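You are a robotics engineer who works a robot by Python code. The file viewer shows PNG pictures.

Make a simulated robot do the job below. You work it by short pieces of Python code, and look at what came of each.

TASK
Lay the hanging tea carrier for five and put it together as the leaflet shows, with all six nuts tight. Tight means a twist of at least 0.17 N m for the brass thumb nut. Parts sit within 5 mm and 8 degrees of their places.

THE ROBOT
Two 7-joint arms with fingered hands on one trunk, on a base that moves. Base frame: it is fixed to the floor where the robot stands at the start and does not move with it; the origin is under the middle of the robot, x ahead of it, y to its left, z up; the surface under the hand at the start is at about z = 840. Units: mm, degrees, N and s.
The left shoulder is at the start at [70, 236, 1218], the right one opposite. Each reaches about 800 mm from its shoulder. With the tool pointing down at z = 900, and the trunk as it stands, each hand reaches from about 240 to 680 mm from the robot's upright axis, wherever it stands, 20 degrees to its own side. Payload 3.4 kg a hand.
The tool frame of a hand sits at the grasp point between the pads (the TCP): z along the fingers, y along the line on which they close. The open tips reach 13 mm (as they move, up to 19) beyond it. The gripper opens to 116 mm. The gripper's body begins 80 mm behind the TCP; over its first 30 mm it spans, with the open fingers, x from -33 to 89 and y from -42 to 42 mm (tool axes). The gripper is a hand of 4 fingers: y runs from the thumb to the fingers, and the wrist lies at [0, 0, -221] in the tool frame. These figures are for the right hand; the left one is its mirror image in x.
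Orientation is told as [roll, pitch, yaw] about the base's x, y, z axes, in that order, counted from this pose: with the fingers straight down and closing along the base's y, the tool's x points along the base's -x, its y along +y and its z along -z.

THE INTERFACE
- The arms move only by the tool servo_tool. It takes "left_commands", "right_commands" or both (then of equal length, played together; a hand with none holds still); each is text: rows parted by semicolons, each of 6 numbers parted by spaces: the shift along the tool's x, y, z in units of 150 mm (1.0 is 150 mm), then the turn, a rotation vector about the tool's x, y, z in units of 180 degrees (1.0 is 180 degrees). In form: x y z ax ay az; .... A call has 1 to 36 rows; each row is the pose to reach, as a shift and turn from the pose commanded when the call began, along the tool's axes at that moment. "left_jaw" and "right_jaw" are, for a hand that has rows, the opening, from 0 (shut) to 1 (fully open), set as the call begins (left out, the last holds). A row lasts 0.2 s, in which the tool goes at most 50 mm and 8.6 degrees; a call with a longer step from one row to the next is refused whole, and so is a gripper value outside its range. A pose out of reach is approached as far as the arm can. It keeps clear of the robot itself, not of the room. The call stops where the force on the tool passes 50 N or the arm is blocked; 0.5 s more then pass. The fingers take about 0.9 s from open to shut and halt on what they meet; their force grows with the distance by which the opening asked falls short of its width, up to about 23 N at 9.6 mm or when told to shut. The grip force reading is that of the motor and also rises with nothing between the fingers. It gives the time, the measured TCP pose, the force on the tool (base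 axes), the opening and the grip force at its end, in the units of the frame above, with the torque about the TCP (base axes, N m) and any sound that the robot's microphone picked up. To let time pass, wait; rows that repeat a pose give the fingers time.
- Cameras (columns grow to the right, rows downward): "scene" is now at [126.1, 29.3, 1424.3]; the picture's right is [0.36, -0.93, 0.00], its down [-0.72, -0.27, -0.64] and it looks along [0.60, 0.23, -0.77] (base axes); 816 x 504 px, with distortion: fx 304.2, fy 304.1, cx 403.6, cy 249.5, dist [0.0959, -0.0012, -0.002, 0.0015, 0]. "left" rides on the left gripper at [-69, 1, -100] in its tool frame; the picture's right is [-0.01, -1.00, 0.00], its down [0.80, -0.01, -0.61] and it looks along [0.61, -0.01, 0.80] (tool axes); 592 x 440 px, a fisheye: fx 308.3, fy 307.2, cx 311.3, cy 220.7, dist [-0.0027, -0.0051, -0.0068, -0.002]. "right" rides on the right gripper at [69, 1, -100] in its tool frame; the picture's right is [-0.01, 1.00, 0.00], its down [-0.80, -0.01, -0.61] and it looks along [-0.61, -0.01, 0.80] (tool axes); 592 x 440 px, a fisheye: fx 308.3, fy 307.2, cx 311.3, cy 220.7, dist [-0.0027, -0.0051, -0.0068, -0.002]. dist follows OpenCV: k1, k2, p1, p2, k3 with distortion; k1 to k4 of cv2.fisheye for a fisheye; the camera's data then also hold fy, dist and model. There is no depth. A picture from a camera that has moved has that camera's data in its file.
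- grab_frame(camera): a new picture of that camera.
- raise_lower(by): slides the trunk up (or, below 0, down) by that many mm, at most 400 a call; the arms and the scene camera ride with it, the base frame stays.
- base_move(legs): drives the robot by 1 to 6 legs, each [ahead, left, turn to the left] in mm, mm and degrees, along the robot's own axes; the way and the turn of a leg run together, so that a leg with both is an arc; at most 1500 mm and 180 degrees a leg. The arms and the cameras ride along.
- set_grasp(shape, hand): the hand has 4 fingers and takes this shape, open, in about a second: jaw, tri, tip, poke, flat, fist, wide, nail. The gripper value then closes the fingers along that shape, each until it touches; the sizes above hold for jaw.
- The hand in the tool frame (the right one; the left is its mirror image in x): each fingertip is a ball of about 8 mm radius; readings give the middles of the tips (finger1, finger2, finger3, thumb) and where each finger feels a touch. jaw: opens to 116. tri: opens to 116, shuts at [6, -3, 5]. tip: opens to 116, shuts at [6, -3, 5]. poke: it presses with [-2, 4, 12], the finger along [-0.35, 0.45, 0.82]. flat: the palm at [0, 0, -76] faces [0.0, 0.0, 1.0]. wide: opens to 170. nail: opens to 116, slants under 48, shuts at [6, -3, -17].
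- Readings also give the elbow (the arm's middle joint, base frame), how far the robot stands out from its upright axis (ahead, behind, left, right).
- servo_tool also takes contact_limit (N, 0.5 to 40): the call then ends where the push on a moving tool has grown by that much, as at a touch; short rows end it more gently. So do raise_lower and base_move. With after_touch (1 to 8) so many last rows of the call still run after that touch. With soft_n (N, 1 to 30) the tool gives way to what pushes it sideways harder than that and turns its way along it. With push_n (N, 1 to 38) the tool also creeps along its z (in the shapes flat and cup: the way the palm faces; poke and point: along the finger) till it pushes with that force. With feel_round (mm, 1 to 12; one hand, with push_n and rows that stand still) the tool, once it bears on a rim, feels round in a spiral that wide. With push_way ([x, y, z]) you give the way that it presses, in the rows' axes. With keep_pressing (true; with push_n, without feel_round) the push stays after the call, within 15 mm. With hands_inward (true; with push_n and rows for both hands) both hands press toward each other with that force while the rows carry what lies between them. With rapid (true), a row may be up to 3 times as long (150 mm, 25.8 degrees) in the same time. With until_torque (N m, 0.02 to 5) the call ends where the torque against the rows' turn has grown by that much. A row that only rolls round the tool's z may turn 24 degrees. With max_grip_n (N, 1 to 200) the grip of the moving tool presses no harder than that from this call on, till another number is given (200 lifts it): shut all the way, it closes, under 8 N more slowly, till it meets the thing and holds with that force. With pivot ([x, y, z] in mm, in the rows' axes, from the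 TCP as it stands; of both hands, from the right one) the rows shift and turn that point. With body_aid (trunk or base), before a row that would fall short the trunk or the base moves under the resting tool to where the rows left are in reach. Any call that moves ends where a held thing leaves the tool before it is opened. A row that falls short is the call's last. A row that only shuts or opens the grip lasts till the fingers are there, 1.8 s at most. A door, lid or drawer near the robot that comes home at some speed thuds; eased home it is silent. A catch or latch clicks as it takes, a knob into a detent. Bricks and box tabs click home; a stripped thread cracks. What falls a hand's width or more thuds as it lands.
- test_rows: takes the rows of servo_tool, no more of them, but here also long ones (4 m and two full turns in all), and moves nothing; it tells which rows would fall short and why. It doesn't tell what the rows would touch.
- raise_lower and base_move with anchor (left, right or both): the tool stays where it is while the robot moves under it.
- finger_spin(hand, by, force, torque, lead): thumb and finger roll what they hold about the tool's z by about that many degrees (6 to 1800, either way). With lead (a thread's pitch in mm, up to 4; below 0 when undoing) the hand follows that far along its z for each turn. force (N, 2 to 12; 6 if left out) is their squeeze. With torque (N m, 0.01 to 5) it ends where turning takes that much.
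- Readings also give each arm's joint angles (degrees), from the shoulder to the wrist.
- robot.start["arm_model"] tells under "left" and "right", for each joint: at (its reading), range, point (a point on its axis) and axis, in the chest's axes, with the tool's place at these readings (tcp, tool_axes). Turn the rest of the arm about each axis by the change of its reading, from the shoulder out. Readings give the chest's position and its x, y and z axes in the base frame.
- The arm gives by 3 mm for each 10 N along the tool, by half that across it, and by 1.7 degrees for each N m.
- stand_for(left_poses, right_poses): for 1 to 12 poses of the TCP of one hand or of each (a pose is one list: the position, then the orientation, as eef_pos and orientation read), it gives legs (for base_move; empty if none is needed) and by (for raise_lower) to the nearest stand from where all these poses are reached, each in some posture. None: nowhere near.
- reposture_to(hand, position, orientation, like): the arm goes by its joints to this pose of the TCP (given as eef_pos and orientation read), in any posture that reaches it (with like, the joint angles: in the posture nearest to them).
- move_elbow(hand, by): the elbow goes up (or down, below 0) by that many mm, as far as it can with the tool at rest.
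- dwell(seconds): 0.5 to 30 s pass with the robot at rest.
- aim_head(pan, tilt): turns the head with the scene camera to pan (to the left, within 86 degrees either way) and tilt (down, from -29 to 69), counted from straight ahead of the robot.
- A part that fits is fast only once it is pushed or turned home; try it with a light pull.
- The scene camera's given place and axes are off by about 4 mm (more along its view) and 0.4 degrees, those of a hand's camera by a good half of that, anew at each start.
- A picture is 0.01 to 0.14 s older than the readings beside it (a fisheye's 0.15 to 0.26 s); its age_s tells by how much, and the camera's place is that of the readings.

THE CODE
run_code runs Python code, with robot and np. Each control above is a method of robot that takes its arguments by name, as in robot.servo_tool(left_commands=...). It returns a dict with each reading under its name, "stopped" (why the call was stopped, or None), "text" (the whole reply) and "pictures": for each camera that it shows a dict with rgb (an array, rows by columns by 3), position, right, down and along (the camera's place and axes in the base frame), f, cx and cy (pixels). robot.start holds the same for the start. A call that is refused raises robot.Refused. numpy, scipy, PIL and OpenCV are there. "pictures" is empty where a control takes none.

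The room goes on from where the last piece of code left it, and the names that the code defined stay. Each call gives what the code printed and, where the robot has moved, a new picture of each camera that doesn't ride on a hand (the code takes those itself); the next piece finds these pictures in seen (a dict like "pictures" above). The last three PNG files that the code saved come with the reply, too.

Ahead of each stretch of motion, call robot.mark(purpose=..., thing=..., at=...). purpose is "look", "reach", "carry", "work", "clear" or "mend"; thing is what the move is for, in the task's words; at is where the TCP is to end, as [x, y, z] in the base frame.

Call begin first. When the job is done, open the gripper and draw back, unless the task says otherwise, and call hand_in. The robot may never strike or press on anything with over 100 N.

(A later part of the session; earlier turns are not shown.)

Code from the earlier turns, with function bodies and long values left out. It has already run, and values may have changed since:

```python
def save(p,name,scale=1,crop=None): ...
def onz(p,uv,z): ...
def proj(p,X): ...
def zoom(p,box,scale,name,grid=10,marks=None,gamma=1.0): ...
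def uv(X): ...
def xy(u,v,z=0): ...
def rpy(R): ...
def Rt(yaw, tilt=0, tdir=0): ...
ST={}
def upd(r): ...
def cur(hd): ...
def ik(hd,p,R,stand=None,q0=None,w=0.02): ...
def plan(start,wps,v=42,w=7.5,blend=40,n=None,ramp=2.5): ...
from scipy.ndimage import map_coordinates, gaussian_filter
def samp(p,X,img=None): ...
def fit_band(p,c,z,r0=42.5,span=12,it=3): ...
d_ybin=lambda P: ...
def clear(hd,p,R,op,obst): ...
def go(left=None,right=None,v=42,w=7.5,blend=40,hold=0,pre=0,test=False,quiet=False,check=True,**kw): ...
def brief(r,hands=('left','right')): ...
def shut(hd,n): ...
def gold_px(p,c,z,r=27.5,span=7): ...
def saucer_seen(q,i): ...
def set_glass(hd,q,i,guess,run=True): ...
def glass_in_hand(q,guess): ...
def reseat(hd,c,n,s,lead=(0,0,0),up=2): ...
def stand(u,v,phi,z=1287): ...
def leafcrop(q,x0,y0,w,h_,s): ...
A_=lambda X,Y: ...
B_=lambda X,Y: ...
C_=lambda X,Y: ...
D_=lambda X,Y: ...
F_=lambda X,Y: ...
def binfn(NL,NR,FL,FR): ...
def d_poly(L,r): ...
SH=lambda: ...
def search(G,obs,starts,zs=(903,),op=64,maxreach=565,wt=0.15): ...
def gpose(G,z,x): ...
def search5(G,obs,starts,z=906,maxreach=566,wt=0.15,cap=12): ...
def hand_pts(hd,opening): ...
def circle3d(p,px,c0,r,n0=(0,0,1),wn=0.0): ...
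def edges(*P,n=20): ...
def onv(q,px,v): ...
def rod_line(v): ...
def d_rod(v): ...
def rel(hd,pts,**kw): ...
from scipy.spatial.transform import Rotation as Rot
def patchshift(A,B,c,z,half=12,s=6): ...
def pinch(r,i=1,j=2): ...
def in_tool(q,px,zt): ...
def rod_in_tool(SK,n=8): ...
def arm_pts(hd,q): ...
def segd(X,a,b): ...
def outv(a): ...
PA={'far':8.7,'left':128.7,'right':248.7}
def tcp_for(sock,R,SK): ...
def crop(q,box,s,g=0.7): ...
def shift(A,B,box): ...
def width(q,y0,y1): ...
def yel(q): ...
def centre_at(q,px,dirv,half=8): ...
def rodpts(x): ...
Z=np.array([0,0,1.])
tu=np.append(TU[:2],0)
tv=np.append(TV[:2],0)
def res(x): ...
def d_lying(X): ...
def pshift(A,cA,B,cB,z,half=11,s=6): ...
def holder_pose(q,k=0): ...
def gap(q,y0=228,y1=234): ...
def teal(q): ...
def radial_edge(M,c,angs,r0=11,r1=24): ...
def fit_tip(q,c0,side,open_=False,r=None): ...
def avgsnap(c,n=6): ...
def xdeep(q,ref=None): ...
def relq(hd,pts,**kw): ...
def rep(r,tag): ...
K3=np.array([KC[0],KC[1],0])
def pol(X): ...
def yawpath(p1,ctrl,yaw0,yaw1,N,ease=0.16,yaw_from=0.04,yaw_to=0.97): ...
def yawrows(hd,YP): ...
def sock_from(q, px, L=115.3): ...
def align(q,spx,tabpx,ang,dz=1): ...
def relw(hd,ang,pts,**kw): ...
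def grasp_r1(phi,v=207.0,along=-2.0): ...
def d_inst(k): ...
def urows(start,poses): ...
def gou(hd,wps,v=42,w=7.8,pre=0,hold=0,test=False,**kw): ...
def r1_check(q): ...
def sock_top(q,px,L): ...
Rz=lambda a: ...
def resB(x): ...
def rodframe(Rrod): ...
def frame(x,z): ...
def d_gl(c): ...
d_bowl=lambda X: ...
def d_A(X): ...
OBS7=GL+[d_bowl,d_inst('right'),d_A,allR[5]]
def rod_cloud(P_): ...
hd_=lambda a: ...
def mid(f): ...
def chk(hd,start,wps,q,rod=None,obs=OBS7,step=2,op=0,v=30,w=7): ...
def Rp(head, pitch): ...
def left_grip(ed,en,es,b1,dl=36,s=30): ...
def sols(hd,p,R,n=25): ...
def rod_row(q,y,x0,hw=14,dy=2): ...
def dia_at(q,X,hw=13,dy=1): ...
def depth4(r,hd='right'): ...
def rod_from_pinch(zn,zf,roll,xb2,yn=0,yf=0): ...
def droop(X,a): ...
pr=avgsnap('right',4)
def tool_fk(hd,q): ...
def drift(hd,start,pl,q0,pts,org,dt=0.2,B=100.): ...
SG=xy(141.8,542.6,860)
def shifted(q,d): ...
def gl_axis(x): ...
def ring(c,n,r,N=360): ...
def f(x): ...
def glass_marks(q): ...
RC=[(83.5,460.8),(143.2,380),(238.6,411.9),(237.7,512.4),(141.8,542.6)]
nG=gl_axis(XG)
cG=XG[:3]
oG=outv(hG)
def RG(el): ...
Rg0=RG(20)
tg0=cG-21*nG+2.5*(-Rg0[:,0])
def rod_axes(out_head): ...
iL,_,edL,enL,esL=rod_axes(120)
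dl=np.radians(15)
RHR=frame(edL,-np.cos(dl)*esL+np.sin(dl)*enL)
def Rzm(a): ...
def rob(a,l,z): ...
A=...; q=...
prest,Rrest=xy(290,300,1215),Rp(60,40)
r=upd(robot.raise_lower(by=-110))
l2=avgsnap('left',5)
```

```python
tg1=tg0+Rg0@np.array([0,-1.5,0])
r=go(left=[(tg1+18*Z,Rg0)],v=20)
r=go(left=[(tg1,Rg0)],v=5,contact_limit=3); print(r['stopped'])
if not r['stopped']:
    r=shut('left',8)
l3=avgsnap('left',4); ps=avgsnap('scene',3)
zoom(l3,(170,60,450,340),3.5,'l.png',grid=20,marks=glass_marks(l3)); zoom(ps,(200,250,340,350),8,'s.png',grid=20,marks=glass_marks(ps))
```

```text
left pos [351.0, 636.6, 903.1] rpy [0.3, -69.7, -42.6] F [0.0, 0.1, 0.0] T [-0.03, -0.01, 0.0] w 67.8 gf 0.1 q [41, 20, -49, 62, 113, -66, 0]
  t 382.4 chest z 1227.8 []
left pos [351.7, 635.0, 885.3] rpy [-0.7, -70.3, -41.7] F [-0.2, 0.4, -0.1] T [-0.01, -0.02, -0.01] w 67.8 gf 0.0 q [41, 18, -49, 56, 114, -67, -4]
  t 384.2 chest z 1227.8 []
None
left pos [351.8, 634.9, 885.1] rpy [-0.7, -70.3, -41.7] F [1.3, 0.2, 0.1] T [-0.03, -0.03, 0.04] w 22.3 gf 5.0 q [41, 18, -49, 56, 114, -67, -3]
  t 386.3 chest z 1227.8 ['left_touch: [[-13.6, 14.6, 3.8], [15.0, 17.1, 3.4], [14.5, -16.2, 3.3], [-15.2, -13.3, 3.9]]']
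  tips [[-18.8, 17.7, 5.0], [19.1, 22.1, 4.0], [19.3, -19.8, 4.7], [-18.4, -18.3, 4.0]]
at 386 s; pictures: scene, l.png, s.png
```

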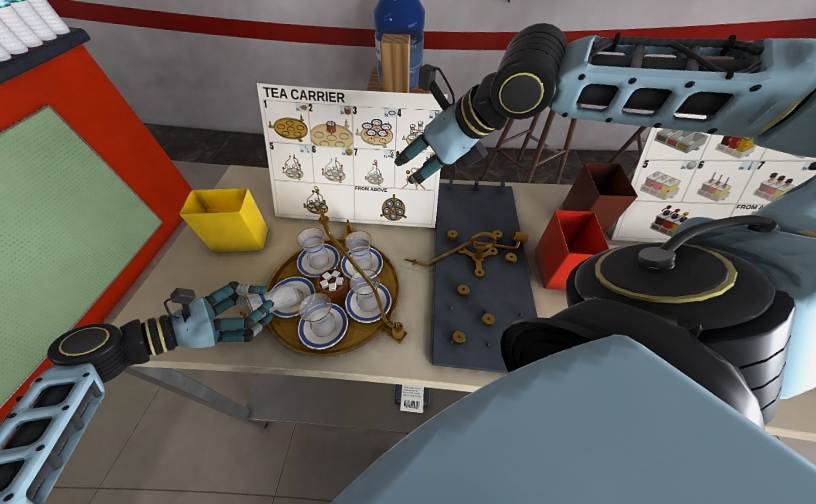

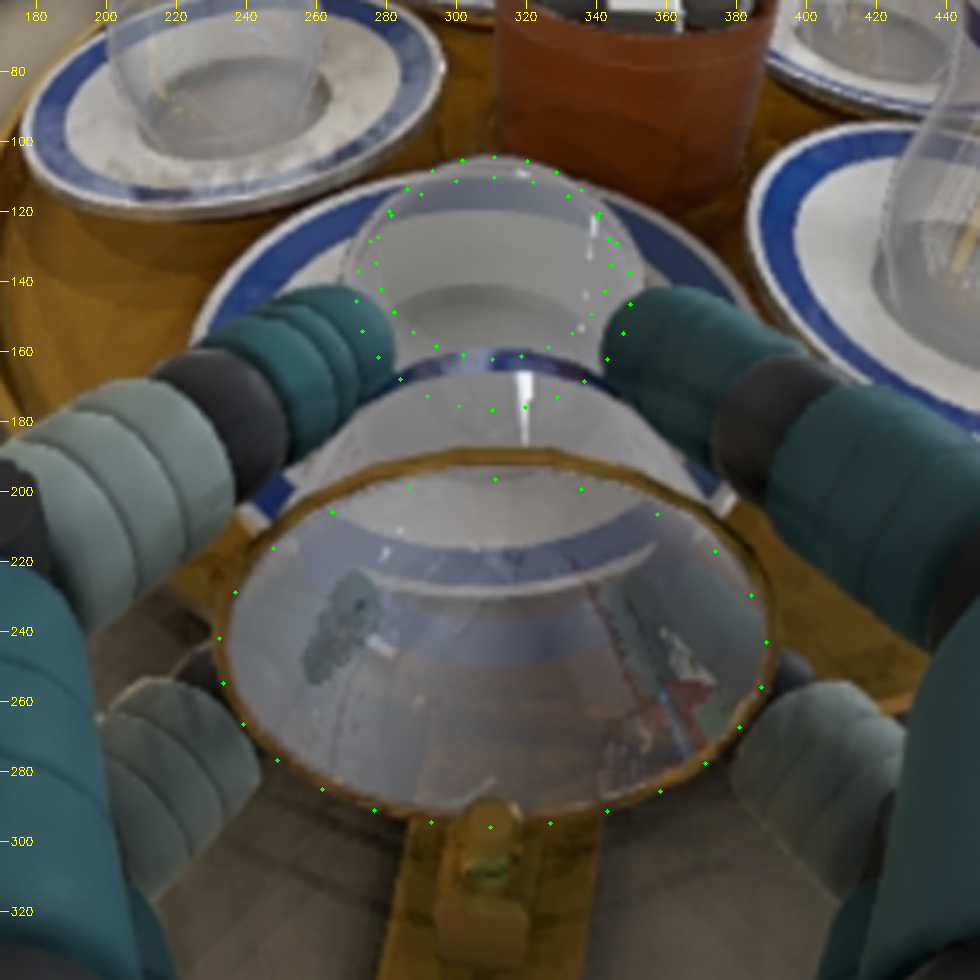

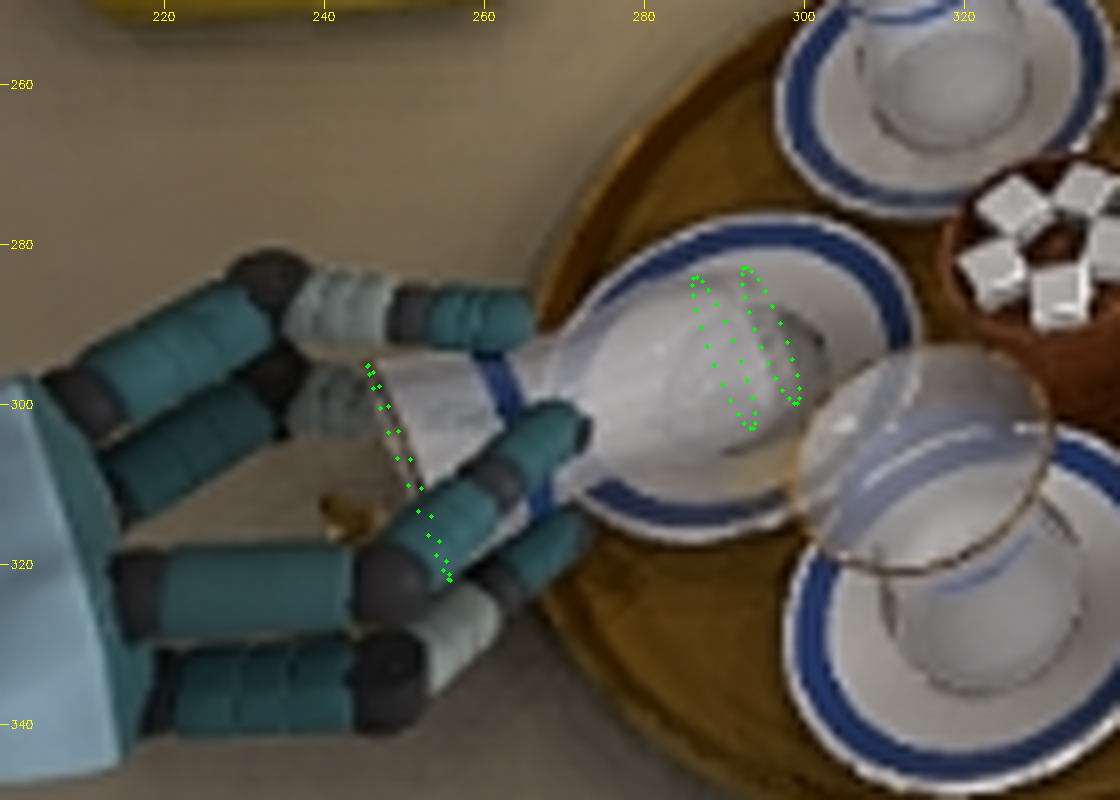

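```python
def d_post(k):
    c=K3+172*outv(PA[k]); return lambda X:segd(X,np.r_[c[:2],845],np.r_[c[:2],890])-6
pL,RL=cur('left')
px=gold_px
bT=(cG+1.3*Z-86*nG-pL)@RL; bT[1]=0; mT=(cG+1.5*Z-pL)@RL; print(np.round(bT,1),np.round(mT,1))
B0=pL+RL@bT; B1=xy(141.8,542.6,867)
axT=RL[:,1]; sg=np.sign((Rot.from_rotvec(0.1*axT).as_matrix()@nG)[2]-nG[2])
def glpose(a,B): R=Rot.from_rotvec(sg*np.radians(a)*axT).as_matrix()@RL; return B-R@bT,R
keys=[(0,B0+6*Z-1*oG),(4,B0+14*Z-2*oG),(20,B0+16*Z-1*oG),(40,0.65*B0+0.35*B1+14*Z),(60,0.25*B0+0.75*B1+9*Z),(75,B1)]
wpG=[glpose(a,B)+(8,) for a,B in keys[:-1]]+[glpose(*keys[-1])]
plG=plan((pL,RL),wpG,v=14,w=4); print(len(plG),rpy(plG[-1][1]))
obsG=OBS7[:4]+[OBS7[5],OBS7[6],d_post('left')]
nT=(mT-bT)/np.linalg.norm(mT-bT); ringT=np.vstack([ring(mT,nT,28,40),ring(bT,nT,19,40)])
q=np.array(ST['left_joint angles'])
for pp,Rr_ in plG[::2]+[plG[-1]]:
    q,e=ik('left',pp,Rr_,None,q); X=pp+ringT@Rr_.T; A=arm_pts('left',q)
    print(np.round(uv(pp)),np.round(q).astype(int),round(e,1),np.round(clear('left',pp,Rr_,26,obsG)).astype(int),'glass-post',int(d_post('left')(X).min()),'low',int(X[:,2].min()),'rh',int(np.linalg.norm(A[5]-cur('right')[0])))
print(robot.test_rows(left_commands=urows((pL,RL),plG))['text'][:200])
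```

```text
[-7.7  0.  62.9] [  3.9   1.8 -22.3]
22 [ -0.2   4.7 -42.4]
[107. 578. 888.] [ 41  17 -49  56 114 -68  -3] 0.0 [ 65 149 171 100  87 191  21] glass-post 6 low 855 rh 559
[109. 575. 905.] [ 43  20 -52  64 110 -65   6] 0.0 [ 59 142 164  92  83 177  22] glass-post 7 low 867 rh 540
[111. 573. 913.] [ 47  22 -56  70 103 -64  16] 0.0 [ 55 138 159  87  80 170  26] glass-post 9 low 868 rh 517
[113. 571. 921.] [ 52  22 -60  73  96 -65  26] 0.0 [ 51 133 153  81  77 154  32] glass-post 18 low 870 rh 492
[116. 568. 927.] [ 56  21 -64  75  90 -67  34] 0.0 [ 48 129 148  76  74 133  38] glass-post 28 low 870 rh 466
[119. 565. 931.] [ 61  19 -67  75  85 -71  41] 0.0 [ 46 124 143  71  70 113  42] glass-post 38 low 870 rh 438
[122. 562. 935.] [ 65  15 -71  73  82 -75  46] 0.0 [ 43 120 137  66  65  93  47] glass-post 48 low 870 rh 408
[127. 558. 936.] [ 69  10 -74  70  78 -80  50] 0.0 [ 39 115 131  60  60  76  52] glass-post 57 low 870 rh 376
[131. 554. 936.] [ 73   4 -77  64  76 -84  52] 0.0 [ 36 108 126  54  54  62  56] glass-post 65 low 869 rh 343
[136. 549. 934.] [ 75  -4 -81  57  74 -88  53] 0.0 [ 31  97 115  45  45  53  61] glass-post 66 low 867 rh 306
[140. 545. 931.] [ 77 -11 -83  48  72 -91  52] 0.0 [28 88 97 37 38 51 65] glass-post 65 low 866 rh 277
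[140. 545. 930.] [ 77 -12 -84  47  72 -91  52] 0.0 [27 86 94 36 38 51 65] glass-post 65 low 865 rh 273
every row is in reach
left fingertips at the last pose, as now bent (base frame): [[417.0, 608.0, 923.0], [391.0, 636.0, 928.0], [363.0, 605.0, 927.0], [392.0, 581.0, 924.0]]
at 386 s; pictures: scene
```

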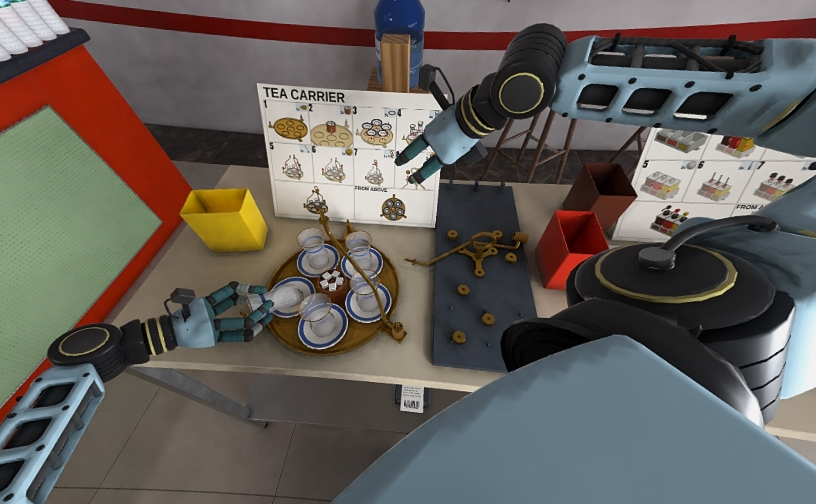

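```python
robot.mark(purpose='mend',thing='tipped glass: stand it on its saucer',at=[float(x) for x in plG[-1][0]-17*Z])
r=upd(robot.servo_tool(left_commands=urows((pL,RL),plG),left_jaw=0.0,max_grip_n=9)); brief(r,['left']); print(r['stopped'],r['left_fingertips'])
l4=avgsnap('left',5); ps=avgsnap('scene',3); pr=avgsnap('right',3)
p_,R_=cur('left'); c_,n_,e_,k_=glass_in_hand(l4,p_+R_@mT); print(np.round(uv(c_),1),np.round([n_@tu,n_@tv],3),e_,k_,'foot',np.round(uv(c_-86*n_),1))
f_=fit_band(l4,SG,860,span=9); print(None if f_ is None else (np.round(uv(f_[0]),1),np.round(f_[1:],2)))
mk=lambda q:proj(q,np.vstack([ring(c_,n_+1e-6,27.8,25),ring(c_-86*n_,n_+1e-6,19,25),ring(SG,np.array([1e-6,0,1]),41.8,25)]))
zoom(l4,(170,60,450,340),3.5,'l.png',grid=20,marks=mk(l4)); zoom(ps,(220,230,360,340),8,'s.png',grid=20,marks=mk(ps))
```

```text
left pos [390.0, 608.8, 929.6] rpy [0.0, 4.8, -42.2] F [-0.6, -0.1, -0.7] T [0.0, 0.02, -0.03] w 22.3 gf 9.0 q [77, -11, -84, 48, 72, -91, 53]
  t 391.2 chest z 1227.3 ['left_touch: [[-15.3, 13.9, 3.9], [15.0, 15.7, 2.7], [14.6, -15.1, 2.6], [-15.2, -13.3, 3.0]]']
None [[-19.2, 17.4, 3.7], [19.4, 20.3, 3.5], [18.9, -18.9, 4.0], [-19.0, -17.2, 3.9]]
[141.7 547.7 953.9] [ 0. -0.] 0.06 72 foot [140.8 548.2 867.9]
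(array([142.1, 542.4, 860. ]), array([41.6,  0.1, 55. ]))
at 391 s; pictures: scene, l.png, s.png
```

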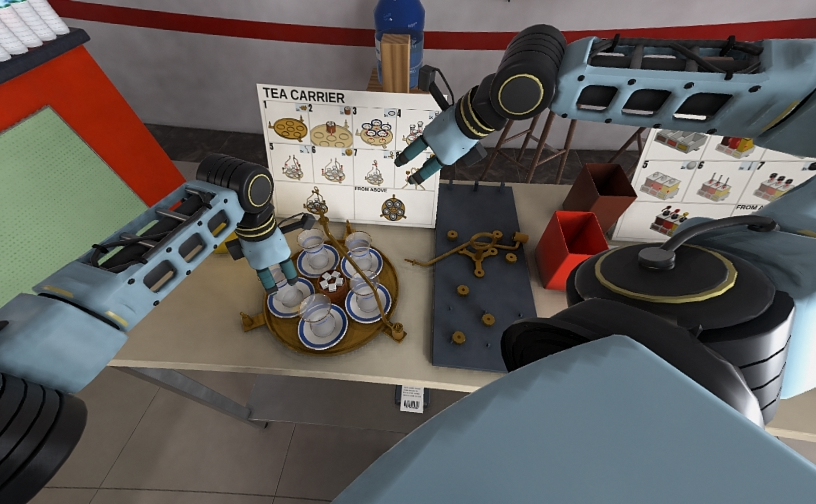

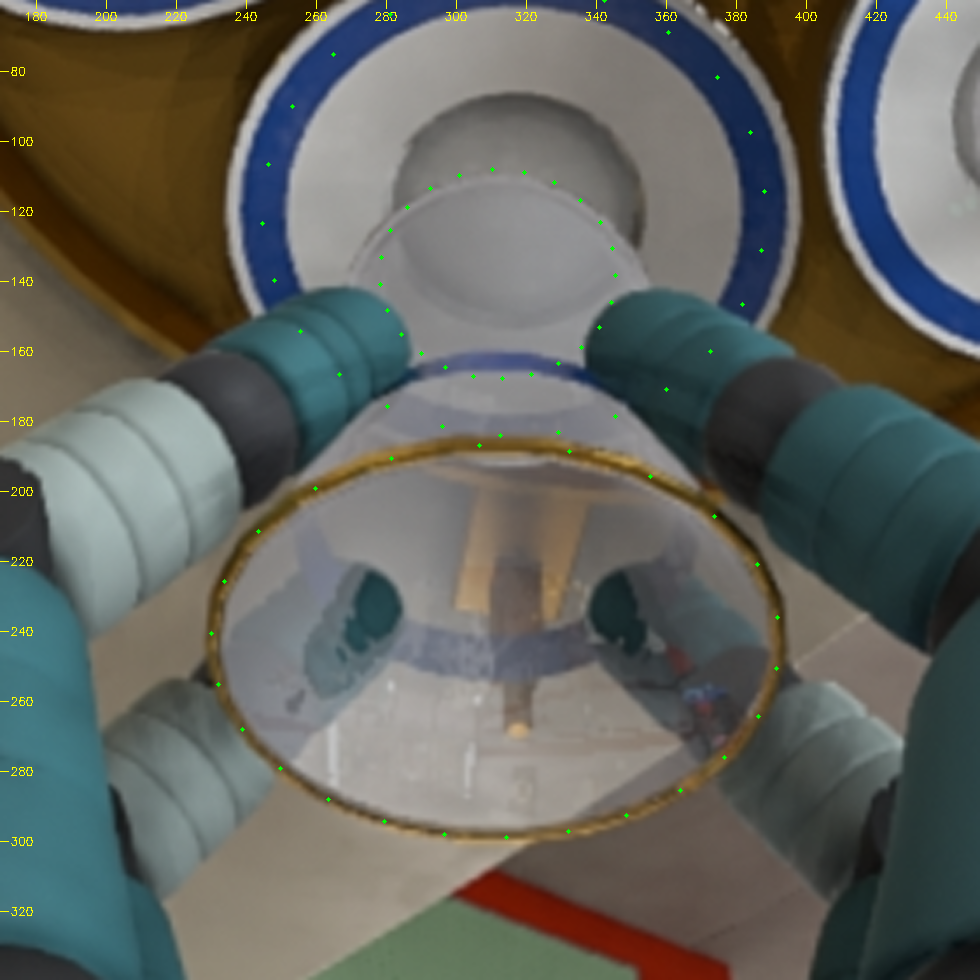

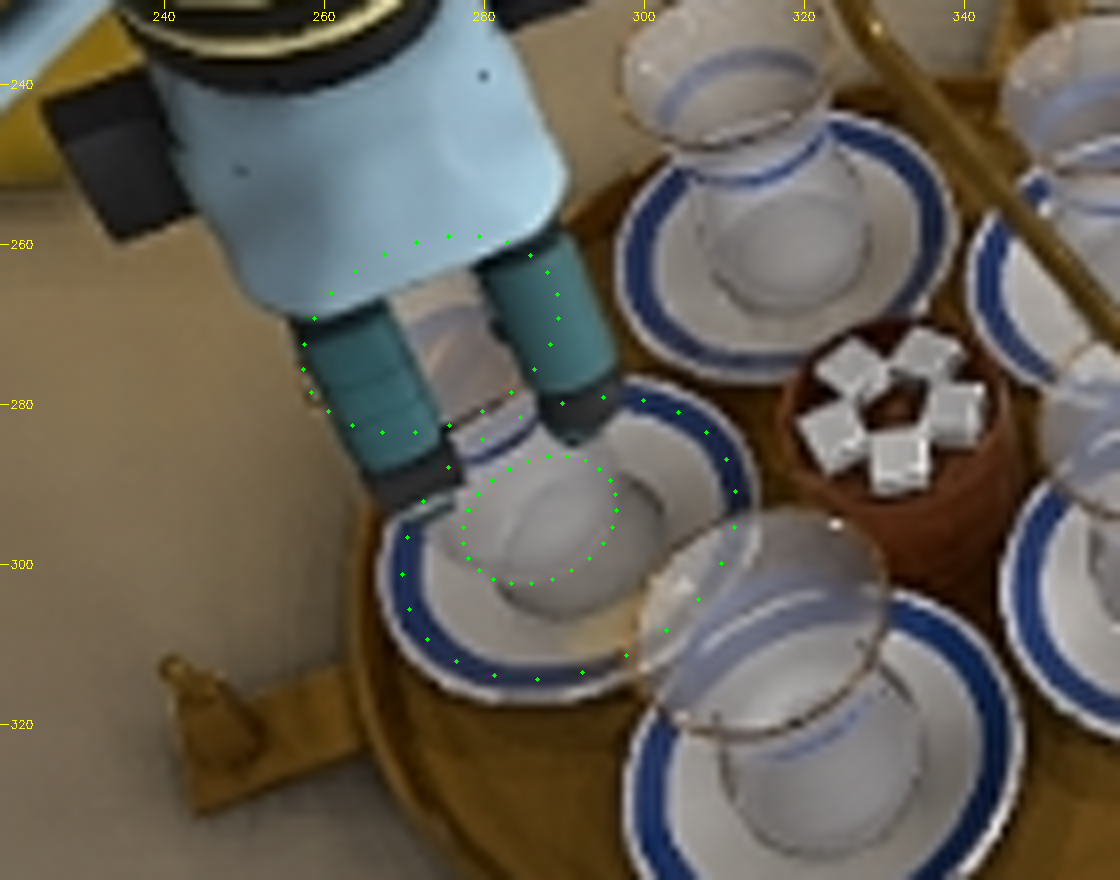

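```python
p_,R_=cur('left'); foot=c_-86*n_; s_=f_[0][:2]
ax=np.cross(n_,Z); Q=Rot.from_rotvec(ax/np.linalg.norm(ax)*np.arccos(n_[2])).as_matrix()
at=lambda z:np.r_[s_,z]+Q@(p_-foot)
r=go(left=[(at(860),Q@R_,4),(at(845),Q@R_)],v=7,w=4,contact_limit=2.5); print(r['stopped'])
l5=avgsnap('left',5); ps=avgsnap('scene',3)
p_,R_=cur('left'); c_,n_,e_,k_=glass_in_hand(l5,p_+R_@mT); print(np.round(uv(c_),1),np.round([n_@tu*1000,n_@tv*1000]),e_,k_,'foot',np.round(uv(c_-86*n_),1))
f_=fit_band(l5,SG,860,span=9); print(None if f_ is None else (np.round(uv(f_[0]),1),np.round(f_[1:],2)))
zoom(l5,(170,60,450,340),3.5,'l.png',grid=20,marks=mk(l5))
```

```text
left pos [393.7, 602.6, 911.2] rpy [0.1, 4.2, -42.2] F [-0.9, 0.2, 0.0] T [0.02, 0.06, -0.02] w 22.8 gf 9.0 q [75, -12, -85, 47, 71, -89, 53]
  t 393.1 chest z 1227.2 ['left_touch: [[-14.7, 13.8, 3.4], [15.6, 15.2, 3.0], [14.9, -15.2, 2.7], [-14.9, -12.9, 2.7]]', "stopped in row 6 (left hand): the force on the tool changed by as much as was asked; the commanded pose now lies on the row's line, as far along as the tool got"]
stopped in row 6 (left hand): the force on the tool changed by as much as was asked; the commanded pose now lies on the row's line, as far along as the tool got
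[144.1 540.7 936.3] [-6. -5.] 0.09 73 foot [144.6 541.1 850.3]
(array([143.9, 540.6, 860. ]), array([41.2,  0.1, 38. ]))
at 393 s; pictures: scene, l.png
```

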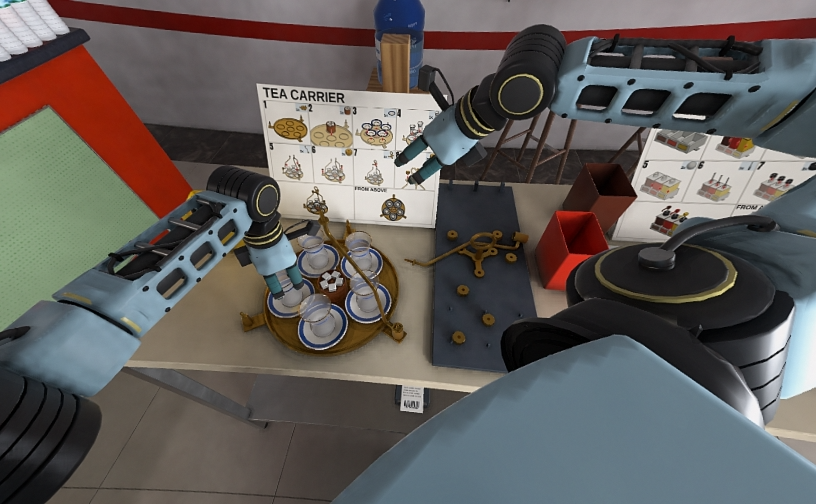

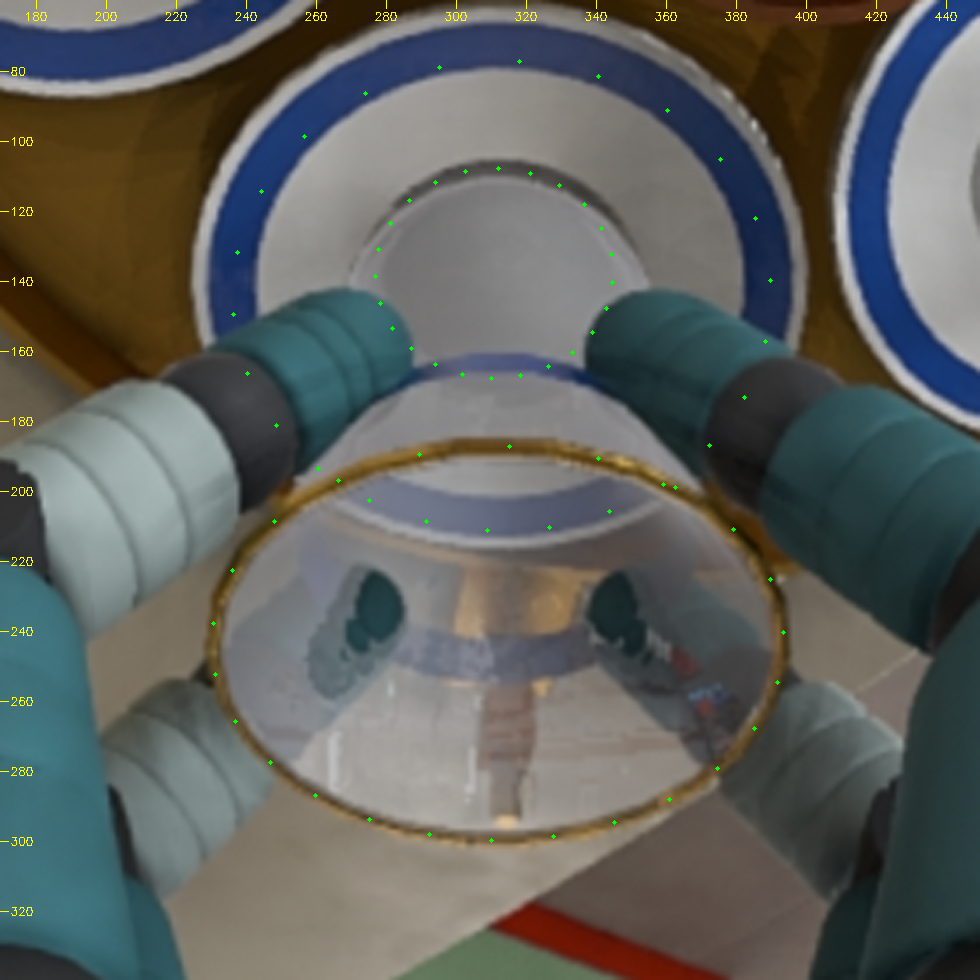

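```python
print(ST['robot x, y, heading'],ST['stands out'],ST['trunk travel left (down, up)'])
H0=ST['robot x, y, heading'][2]
p_,R_=cur('left')
Rtrav=Rt(H0+34); ptrav=rob(470,230,1000)
wl=[(p_+62*Z,R_,20),(xy(90,600,1000),Rt(-20),50),(ptrav,Rtrav)]
q=chk('left',(p_,R_),wl,np.array(ST['left_joint angles']),op=60,v=42,w=7.8,step=3,obs=OBS7[:4]+OBS7[5:]+[d_ybin])
pR,RR=cur('right')
print(robot.test_rows(left_commands=urows((p_,R_),plan((p_,R_),wl,w=7.8)))['text'][:200])
# later poses, for the posture
def stand_uv(u,v,h,z): b=xy(u,v,0); return (b[0],b[1],h+8.7,z)
iF=hd_(4); Rfl=frame(iF,-Z); pfl=xy(-960,827,15)-19*iF
qq,e=ik('left',pfl,Rfl,stand_uv(-450,770,150,530),q); print('floor',np.round(qq),round(e,1))
RLH=frame(hd_(30),hd_(-60)); print(RLH[:,1])
sock=K3*[1,1,0]+200*outv(PA['left'])+1000*Z
qq2=qq
for yw in (0,-60,-120,-184):
    qq2,e=ik('left',rob(470,230,1000),Rt(H0+34+yw),None,qq2); print(yw,np.round(qq2),round(e,1))
for st_ in ((-450,680,0,1260),(-480,620,0,1260),(-420,560,15,1260),(-400,480,25,1260)):
    S_=stand_uv(*st_); ql,e=ik('left',sock-19*RLH[:,0]-4.6*RLH[:,2],RLH,S_,qq2)
    qr,e2=ik('right',sock+69*iL+140*Z,RHR,S_,np.array(ST['right_joint angles'])); qr2,e3=ik('right',K3*[1,1,0]+102*outv(PA['left'])+1000*Z,RHR,S_,qr)
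    print(st_,np.round(ql),round(e,1),np.round(qr),round(e2,1),np.round(qr2),round(e3,1))
```

```text
[27.1, 240.0, 53.4] [570.0, 263.0, 296.0, 574.0] [-735.0, 205.0]
rows 21
[136. 548. 975.] [ 81.  -8. -81.  54.  74. -96.  57.] 0.0  hand 38 fa-top 132
[ 76. 608. 998.] [ 78.  13. -75.  76.  76. -99.  80.] 0.0  hand 87 fa-top 217
[  44.  630. 1000.] [  76.   20.  -73.   83.   76. -101.  102.] 0.0  hand 112 fa-top 249
[   3.  658. 1000.] [  73.   29.  -70.   91.   76. -102.  123.] 0.0  hand 150 fa-top 290
[ -38.  685. 1000.] [  71.   38.  -67.   98.   76. -102.  142.] 0.0  hand 186 fa-top 333
[ -79.  713. 1000.] [  68.   47.  -64.  102.   77. -102.  161.] 0.0  hand 228 fa-top 378
[-104.  729. 1000.] [  66.   52.  -62.  104.   78. -102.  171.] 0.0  hand 257 fa-top 406
[-104.  729. 1000.] [  66.   52.  -62.  104.   78. -102.  171.] 0.0  hand 257 fa-top 406
every row is in reach
left fingertips at the last pose, as now bent (base frame): [[105.0, 774.0, 997.0], [101.0, 736.0, 997.0], [139.0, 734.0, 997.0], [139.0, 772.0, 997.0]]
floor [ 47.  32. -76.  68.  60. -67. 161.] 0.0
[-0.  0.  1.]
0 [  67.   52.  -62.  104.   78. -102.  171.] 0.0
-60 [  69.   52.  -65.  104.   79. -100.  112.] 0.0
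-120 [ 71.  53. -67. 104.  80. -99.  52.] 0.0
-184 [ 72.  53. -70. 104.  81. -98. -12.] 0.0
(-450, 680, 0, 1260) [ 44.  38. -82.  98.  58.  15.  -7.] 0.0 [ 17.  37. -31. 131.   2. -52. 172.] 0.0 [  1.  30. -26. 114. -12. -25. 172.] 0.0
(-480, 620, 0, 1260) [ 55.  44. -92.  94.  50.  24.  10.] 0.0 [ 27.  25. -39. 121.  -5. -55. 172.] 0.0 [ 10.  20. -33. 105. -17. -28. 172.] 0.0
(-420, 560, 15, 1260) [ 11.  17. -31.  93. 106. -45. -84.] 0.0 [  7.  23. -32. 140. -23. -67. 172.] 0.0 [-17.  12. -19. 124. -35. -31. 172.] 0.0
(-400, 480, 25, 1260) [ 19.  16. -32.  84. 112. -57. -88.] 0.0 [  5.  14. -37. 139. -40. -74. 172.] 0.1 [-24.  -5. -18. 124. -51. -30. 172.] 0.0
at 393 s; pictures: scene
```

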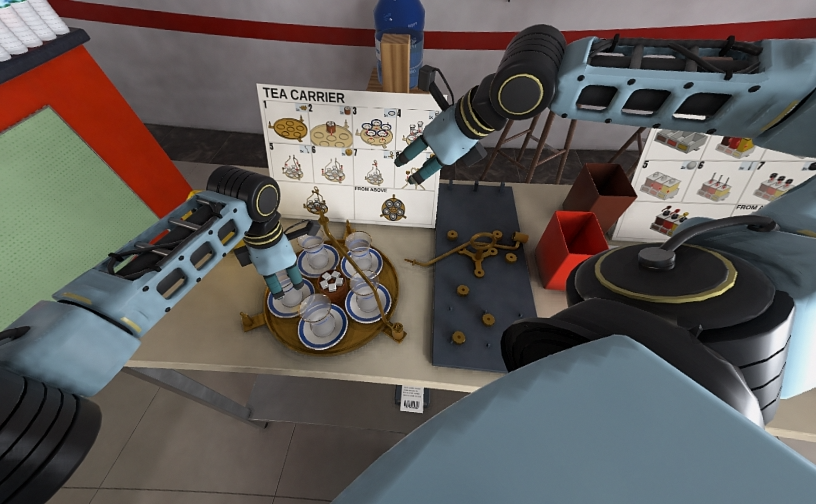

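```python
Rtrav=Rt(H0+15); wl=[(p_+62*Z,R_,20),(xy(90,600,1000),Rt(-25),50),(ptrav,Rtrav)]
robot.mark(purpose='clear',thing='glass',at=[float(x) for x in ptrav])
r=relq('left',[(0,0,0)]*3,left_jaw=62/116); print(r['left_grip_width'],r.get('left_touch'))
r=go(left=wl,right=[(xy(290,300,1195),Rrest)],w=7.8)
ps=avgsnap('scene',5); pr=avgsnap('right',5)
zoom(ps,(230,200,430,370),6,'s.png',grid=20); save(pr,'r.png',2)
```

```text
62.4 None
left pos [119.6, 754.0, 1002.7] rpy [0.1, -0.1, 68.5] F [0.6, 0.2, 0.1] T [0.02, -0.01, -0.03] w 62.7 gf 0.0 q [68, 52, -64, 105, 79, -102, 153]
right pos [574.6, 384.9, 1194.4] rpy [0.1, 40.2, -111.8] F [-0.8, 0.1, -0.5] T [0.01, 0.01, -0.01] w 30.8 gf 0.1 q [63, 103, -38, 127, 100, -68, 106]
  t 398.9 chest z 1225.6 []
at 399 s; pictures: scene, s.png, r.png
```

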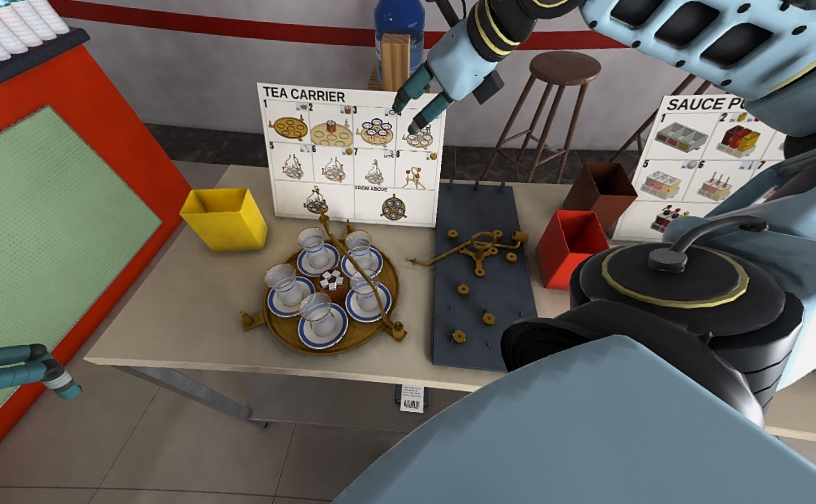

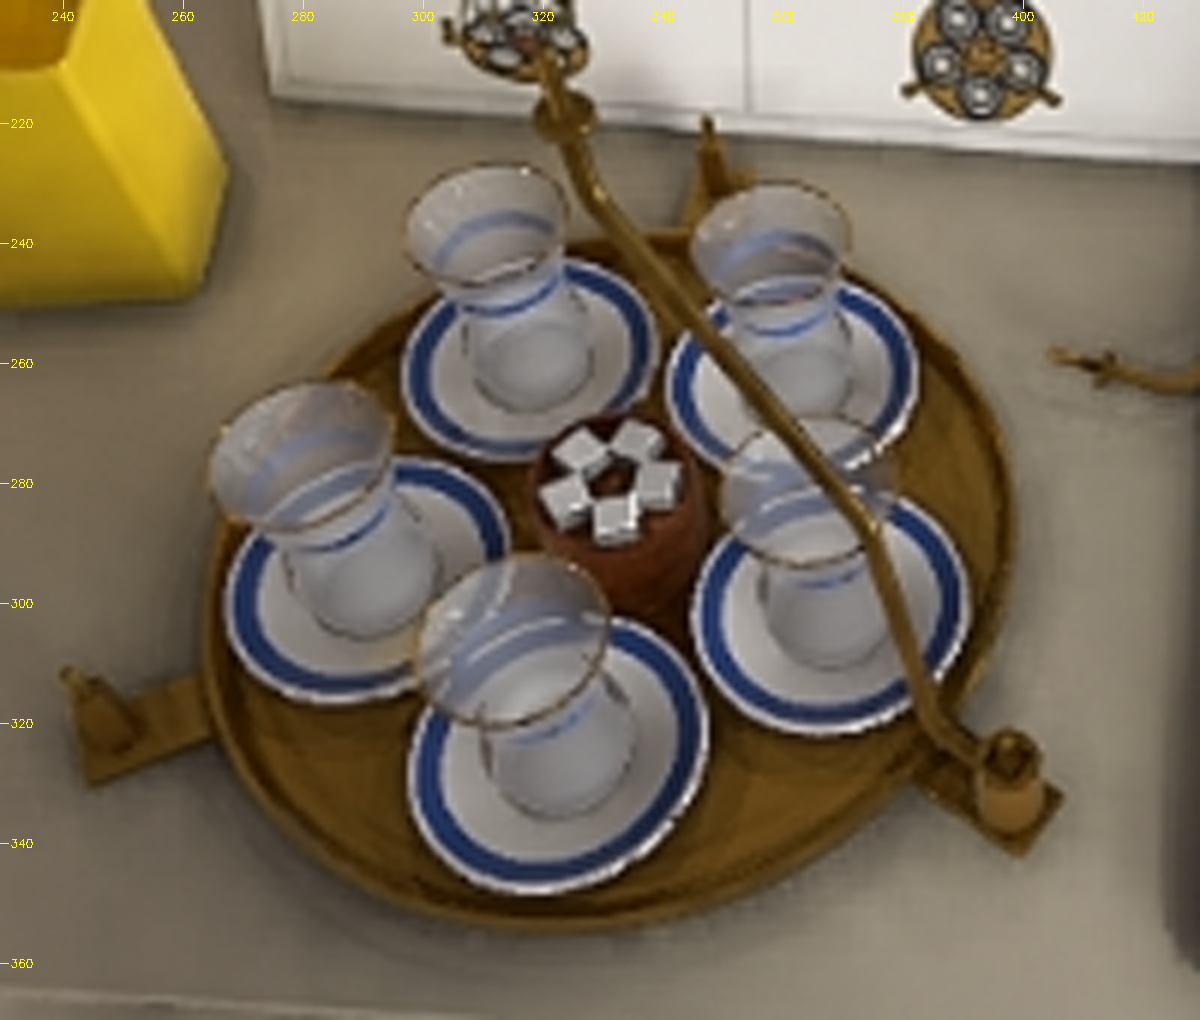

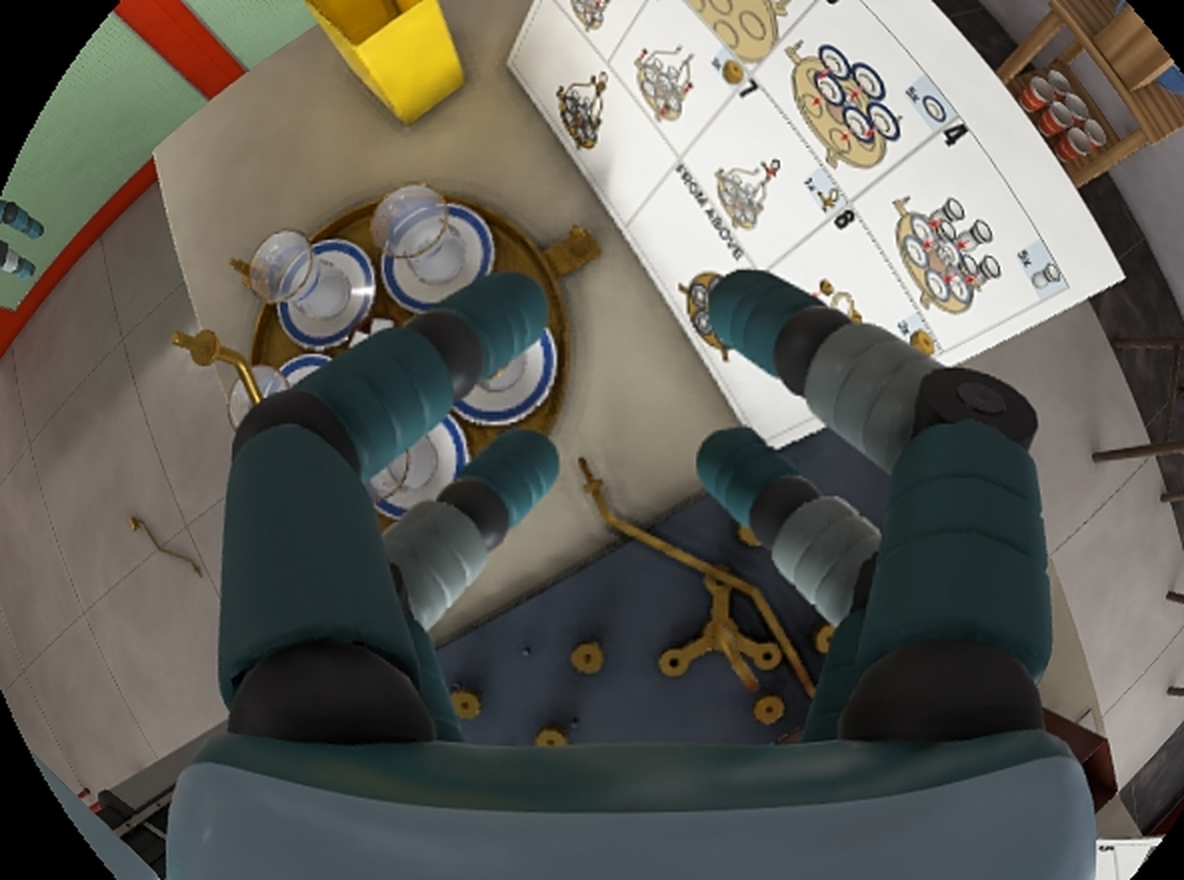

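```python
def rim_by_grad(q,c,z=936,r=27.8,rng=6):
    a=np.asarray(q['rgb'],float); g=(a[...,0]-a[...,2])/(a.sum(2)+30); g=g-gaussian_filter(g,2.0)
    th=np.radians(np.arange(0,360,3))
    def sc(x):
        X=np.stack([x[0]+np.cos(th)*r,x[1]+np.sin(th)*r,np.full(len(th),z)],-1)[:,None,:]
        return -np.nanmean(np.clip(samp(q,X,g)[...,0],-0.03,0.03))
    b=min((sc((c[0]+dx,c[1]+dy)),c[0]+dx,c[1]+dy) for dx in np.arange(-rng,rng+.1,0.5) for dy in np.arange(-rng,rng+.1,0.5))
    return np.array([b[1],b[2],z]),-b[0]
M=[]
for c_ in RC:
    g_,s_=rim_by_grad(ps,xy(*c_,0)); f_=fit_band(ps,xy(*c_,860),860,span=8)
    print(c_,'rim',np.round(uv(g_)[:2]-c_,1),round(s_,4),'saucer',None if f_ is None else (np.round(uv(f_[0])[:2]-c_,1),round(f_[1],1),f_[3])); M.append(ring(g_,np.array([1e-6,0,1]),27.8,17))
zoom(ps,(250,210,410,350),7,'s.png',grid=20,marks=proj(ps,np.vstack(M)))
print([np.round(uv(onz(pr,p_,8))) for p_ in ((66,261),(80,274),(95,281),(99.5,287))])
zoom(pr,(50,245,120,300),14,'a.png',grid=10)
```

```text
(83.5, 460.8) rim [ 2.2 -2.3] 0.0182 saucer (array([ 0.7, -0.2]), np.float64(41.6), 46)
(143.2, 380) rim [-0.4  1.1] 0.0091 saucer (array([0.9, 0.5]), np.float64(41.6), 45)
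(238.6, 411.9) rim [4.6 0.3] 0.0194 saucer (array([ 1. , -0.8]), np.float64(41.5), 29)
(237.7, 512.4) rim [5.1 0.3] 0.0172 saucer (array([ 1.7, -0.1]), np.float64(41.4), 34)
(141.8, 542.6) rim [ 2.5 -0.4] 0.0143 saucer (array([ 0.1, -0.3]), np.float64(41.6), 37)
[array([-965.,  838.,    8.]), array([-897.,  724.,    8.]), array([-812.,  642.,    8.]), array([-800.,  601.,    8.])]
at 399 s; pictures: s.png, a.png
```

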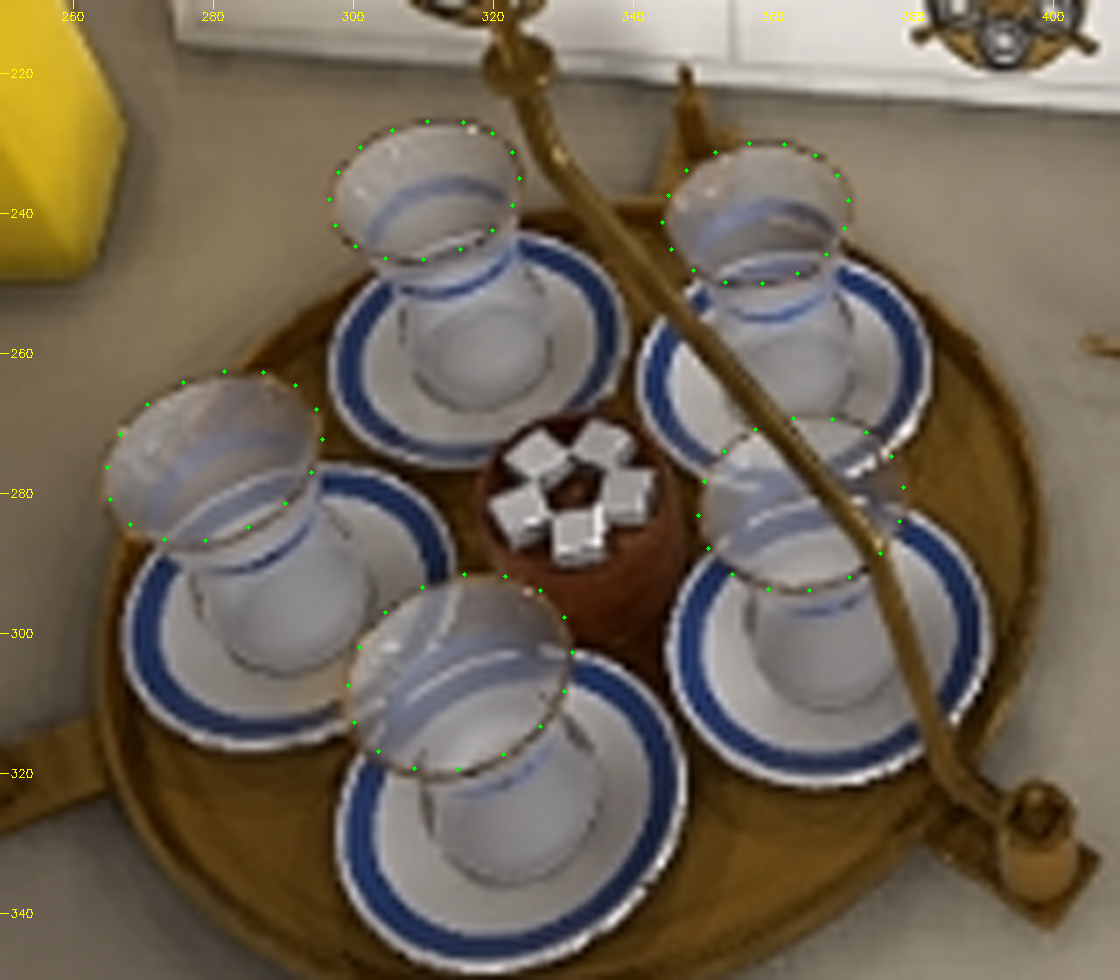

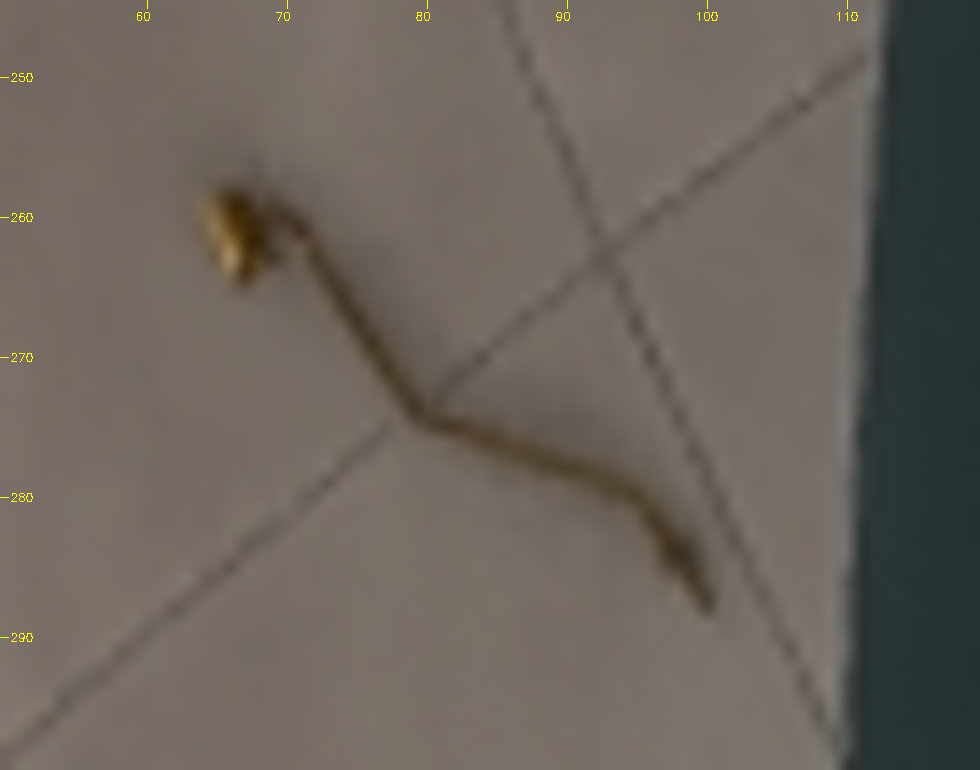

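```python
def leg_between(a,b):
    (u0,v0,h0),(u1,v1,h1)=a,b; d=np.array([u1-u0,v1-v0]); dh=h1-h0; m=np.radians(h0+dh/2); k=1/np.sinc(np.radians(dh)/2/np.pi)
    return [float(k*(d[0]*np.cos(m)+d[1]*np.sin(m))),float(k*(-d[0]*np.sin(m)+d[1]*np.cos(m))),float(dh)]
def here():
    x,y,h_=ST['robot x, y, heading']; return tuple(uv(np.array([x,y,0.]))[:2])+(h_-8.7,)
def sweep(a,legs,pts,n=5):
    u,v,h_=a
    for L in legs:
        for s_ in range(n):
            for _ in range(20):
                m=np.radians(h_+L[2]/(40*n)); u+=(L[0]*np.cos(m)-L[1]*np.sin(m))/(20*n); v+=(L[0]*np.sin(m)+L[1]*np.cos(m))/(20*n); h_+=L[2]/(20*n)
            c,s=np.cos(np.radians(h_)),np.sin(np.radians(h_))
            print(np.round([u,v,h_]),[np.round([u+c*p[0]-s*p[1],v+s*p[0]+c*p[1]]).tolist() for p in pts])
SF=(-472,861,165); mid_=(-425,450,80)
legs=[leg_between(here(),mid_),leg_between(mid_,SF)]; print(here(),legs)
sweep(here(),legs,[(445,-347),(470,230),(28,-506)])
robot.mark(purpose='mend',thing='rod that fell on the floor: go to it',at=[float(x) for x in xy(-965,838,15)])
r=upd(robot.aim_head(pan=12,tilt=60))
r=upd(robot.base_move(legs=legs)); brief(r); print(here(),r['stopped'],ST['stands out'])
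ps=avgsnap('scene',3); l6_=avgsnap('left',3); save(l6_,'l.png',1.6)
```

```text
(np.float64(-271.49132182245216), np.float64(233.68105131445), 44.7) [[122.30159145182793, 240.14490819596165, 35.3], [408.3136594357186, -198.93855215320767, 85.0]]
[-291.  284.   52.] [[257.0, 419.0], [-181.0, 795.0], [124.0, -7.0]]
[-317.  331.   59.] [[211.0, 532.0], [-270.0, 852.0], [131.0, 93.0]]
[-348.  375.   66.] [[151.0, 640.0], [-366.0, 898.0], [126.0, 194.0]]
[-384.  415.   73.] [[78.0, 739.0], [-466.0, 932.0], [108.0, 293.0]]
[-425.  450.   80.] [[-6.0, 828.0], [-570.0, 953.0], [78.0, 390.0]]
[-383.  530.   97.] [[-93.0, 1014.0], [-669.0, 969.0], [116.0, 620.0]]
[-367.  619.  114.] [[-231.0, 1167.0], [-768.0, 955.0], [84.0, 851.0]]
[-377.  709.  131.] [[-407.0, 1273.0], [-859.0, 913.0], [-14.0, 1062.0]]
[-413.  792.  148.] [[-607.0, 1322.0], [-934.0, 846.0], [-169.0, 1236.0]]
[-472.  861.  165.] [[-812.0, 1311.0], [-986.0, 760.0], [-368.0, 1357.0]]
left pos [-759.0, 650.1, 1002.8] rpy [0.0, 0.0, -171.3] F [-1.0, 0.5, 0.1] T [0.02, 0.03, 0.03] w 62.7 gf 0.0 q [68, 52, -64, 105, 79, -102, 153]
right pos [-669.3, 1227.1, 1193.2] rpy [0.1, 40.1, 8.5] F [-0.4, 0.1, 0.6] T [0.01, -0.02, 0.01] w 30.8 gf 0.1 q [63, 103, -38, 127, 100, -68, 106]
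  t 406.6 chest z 1226.3 ['cut short: leg 2']
(np.float64(-476.2265443209397), np.float64(860.1874747998719), 165.10000000000002) None [566.0, 263.0, 510.0, 576.0]
at 407 s; pictures: scene, l.png
```

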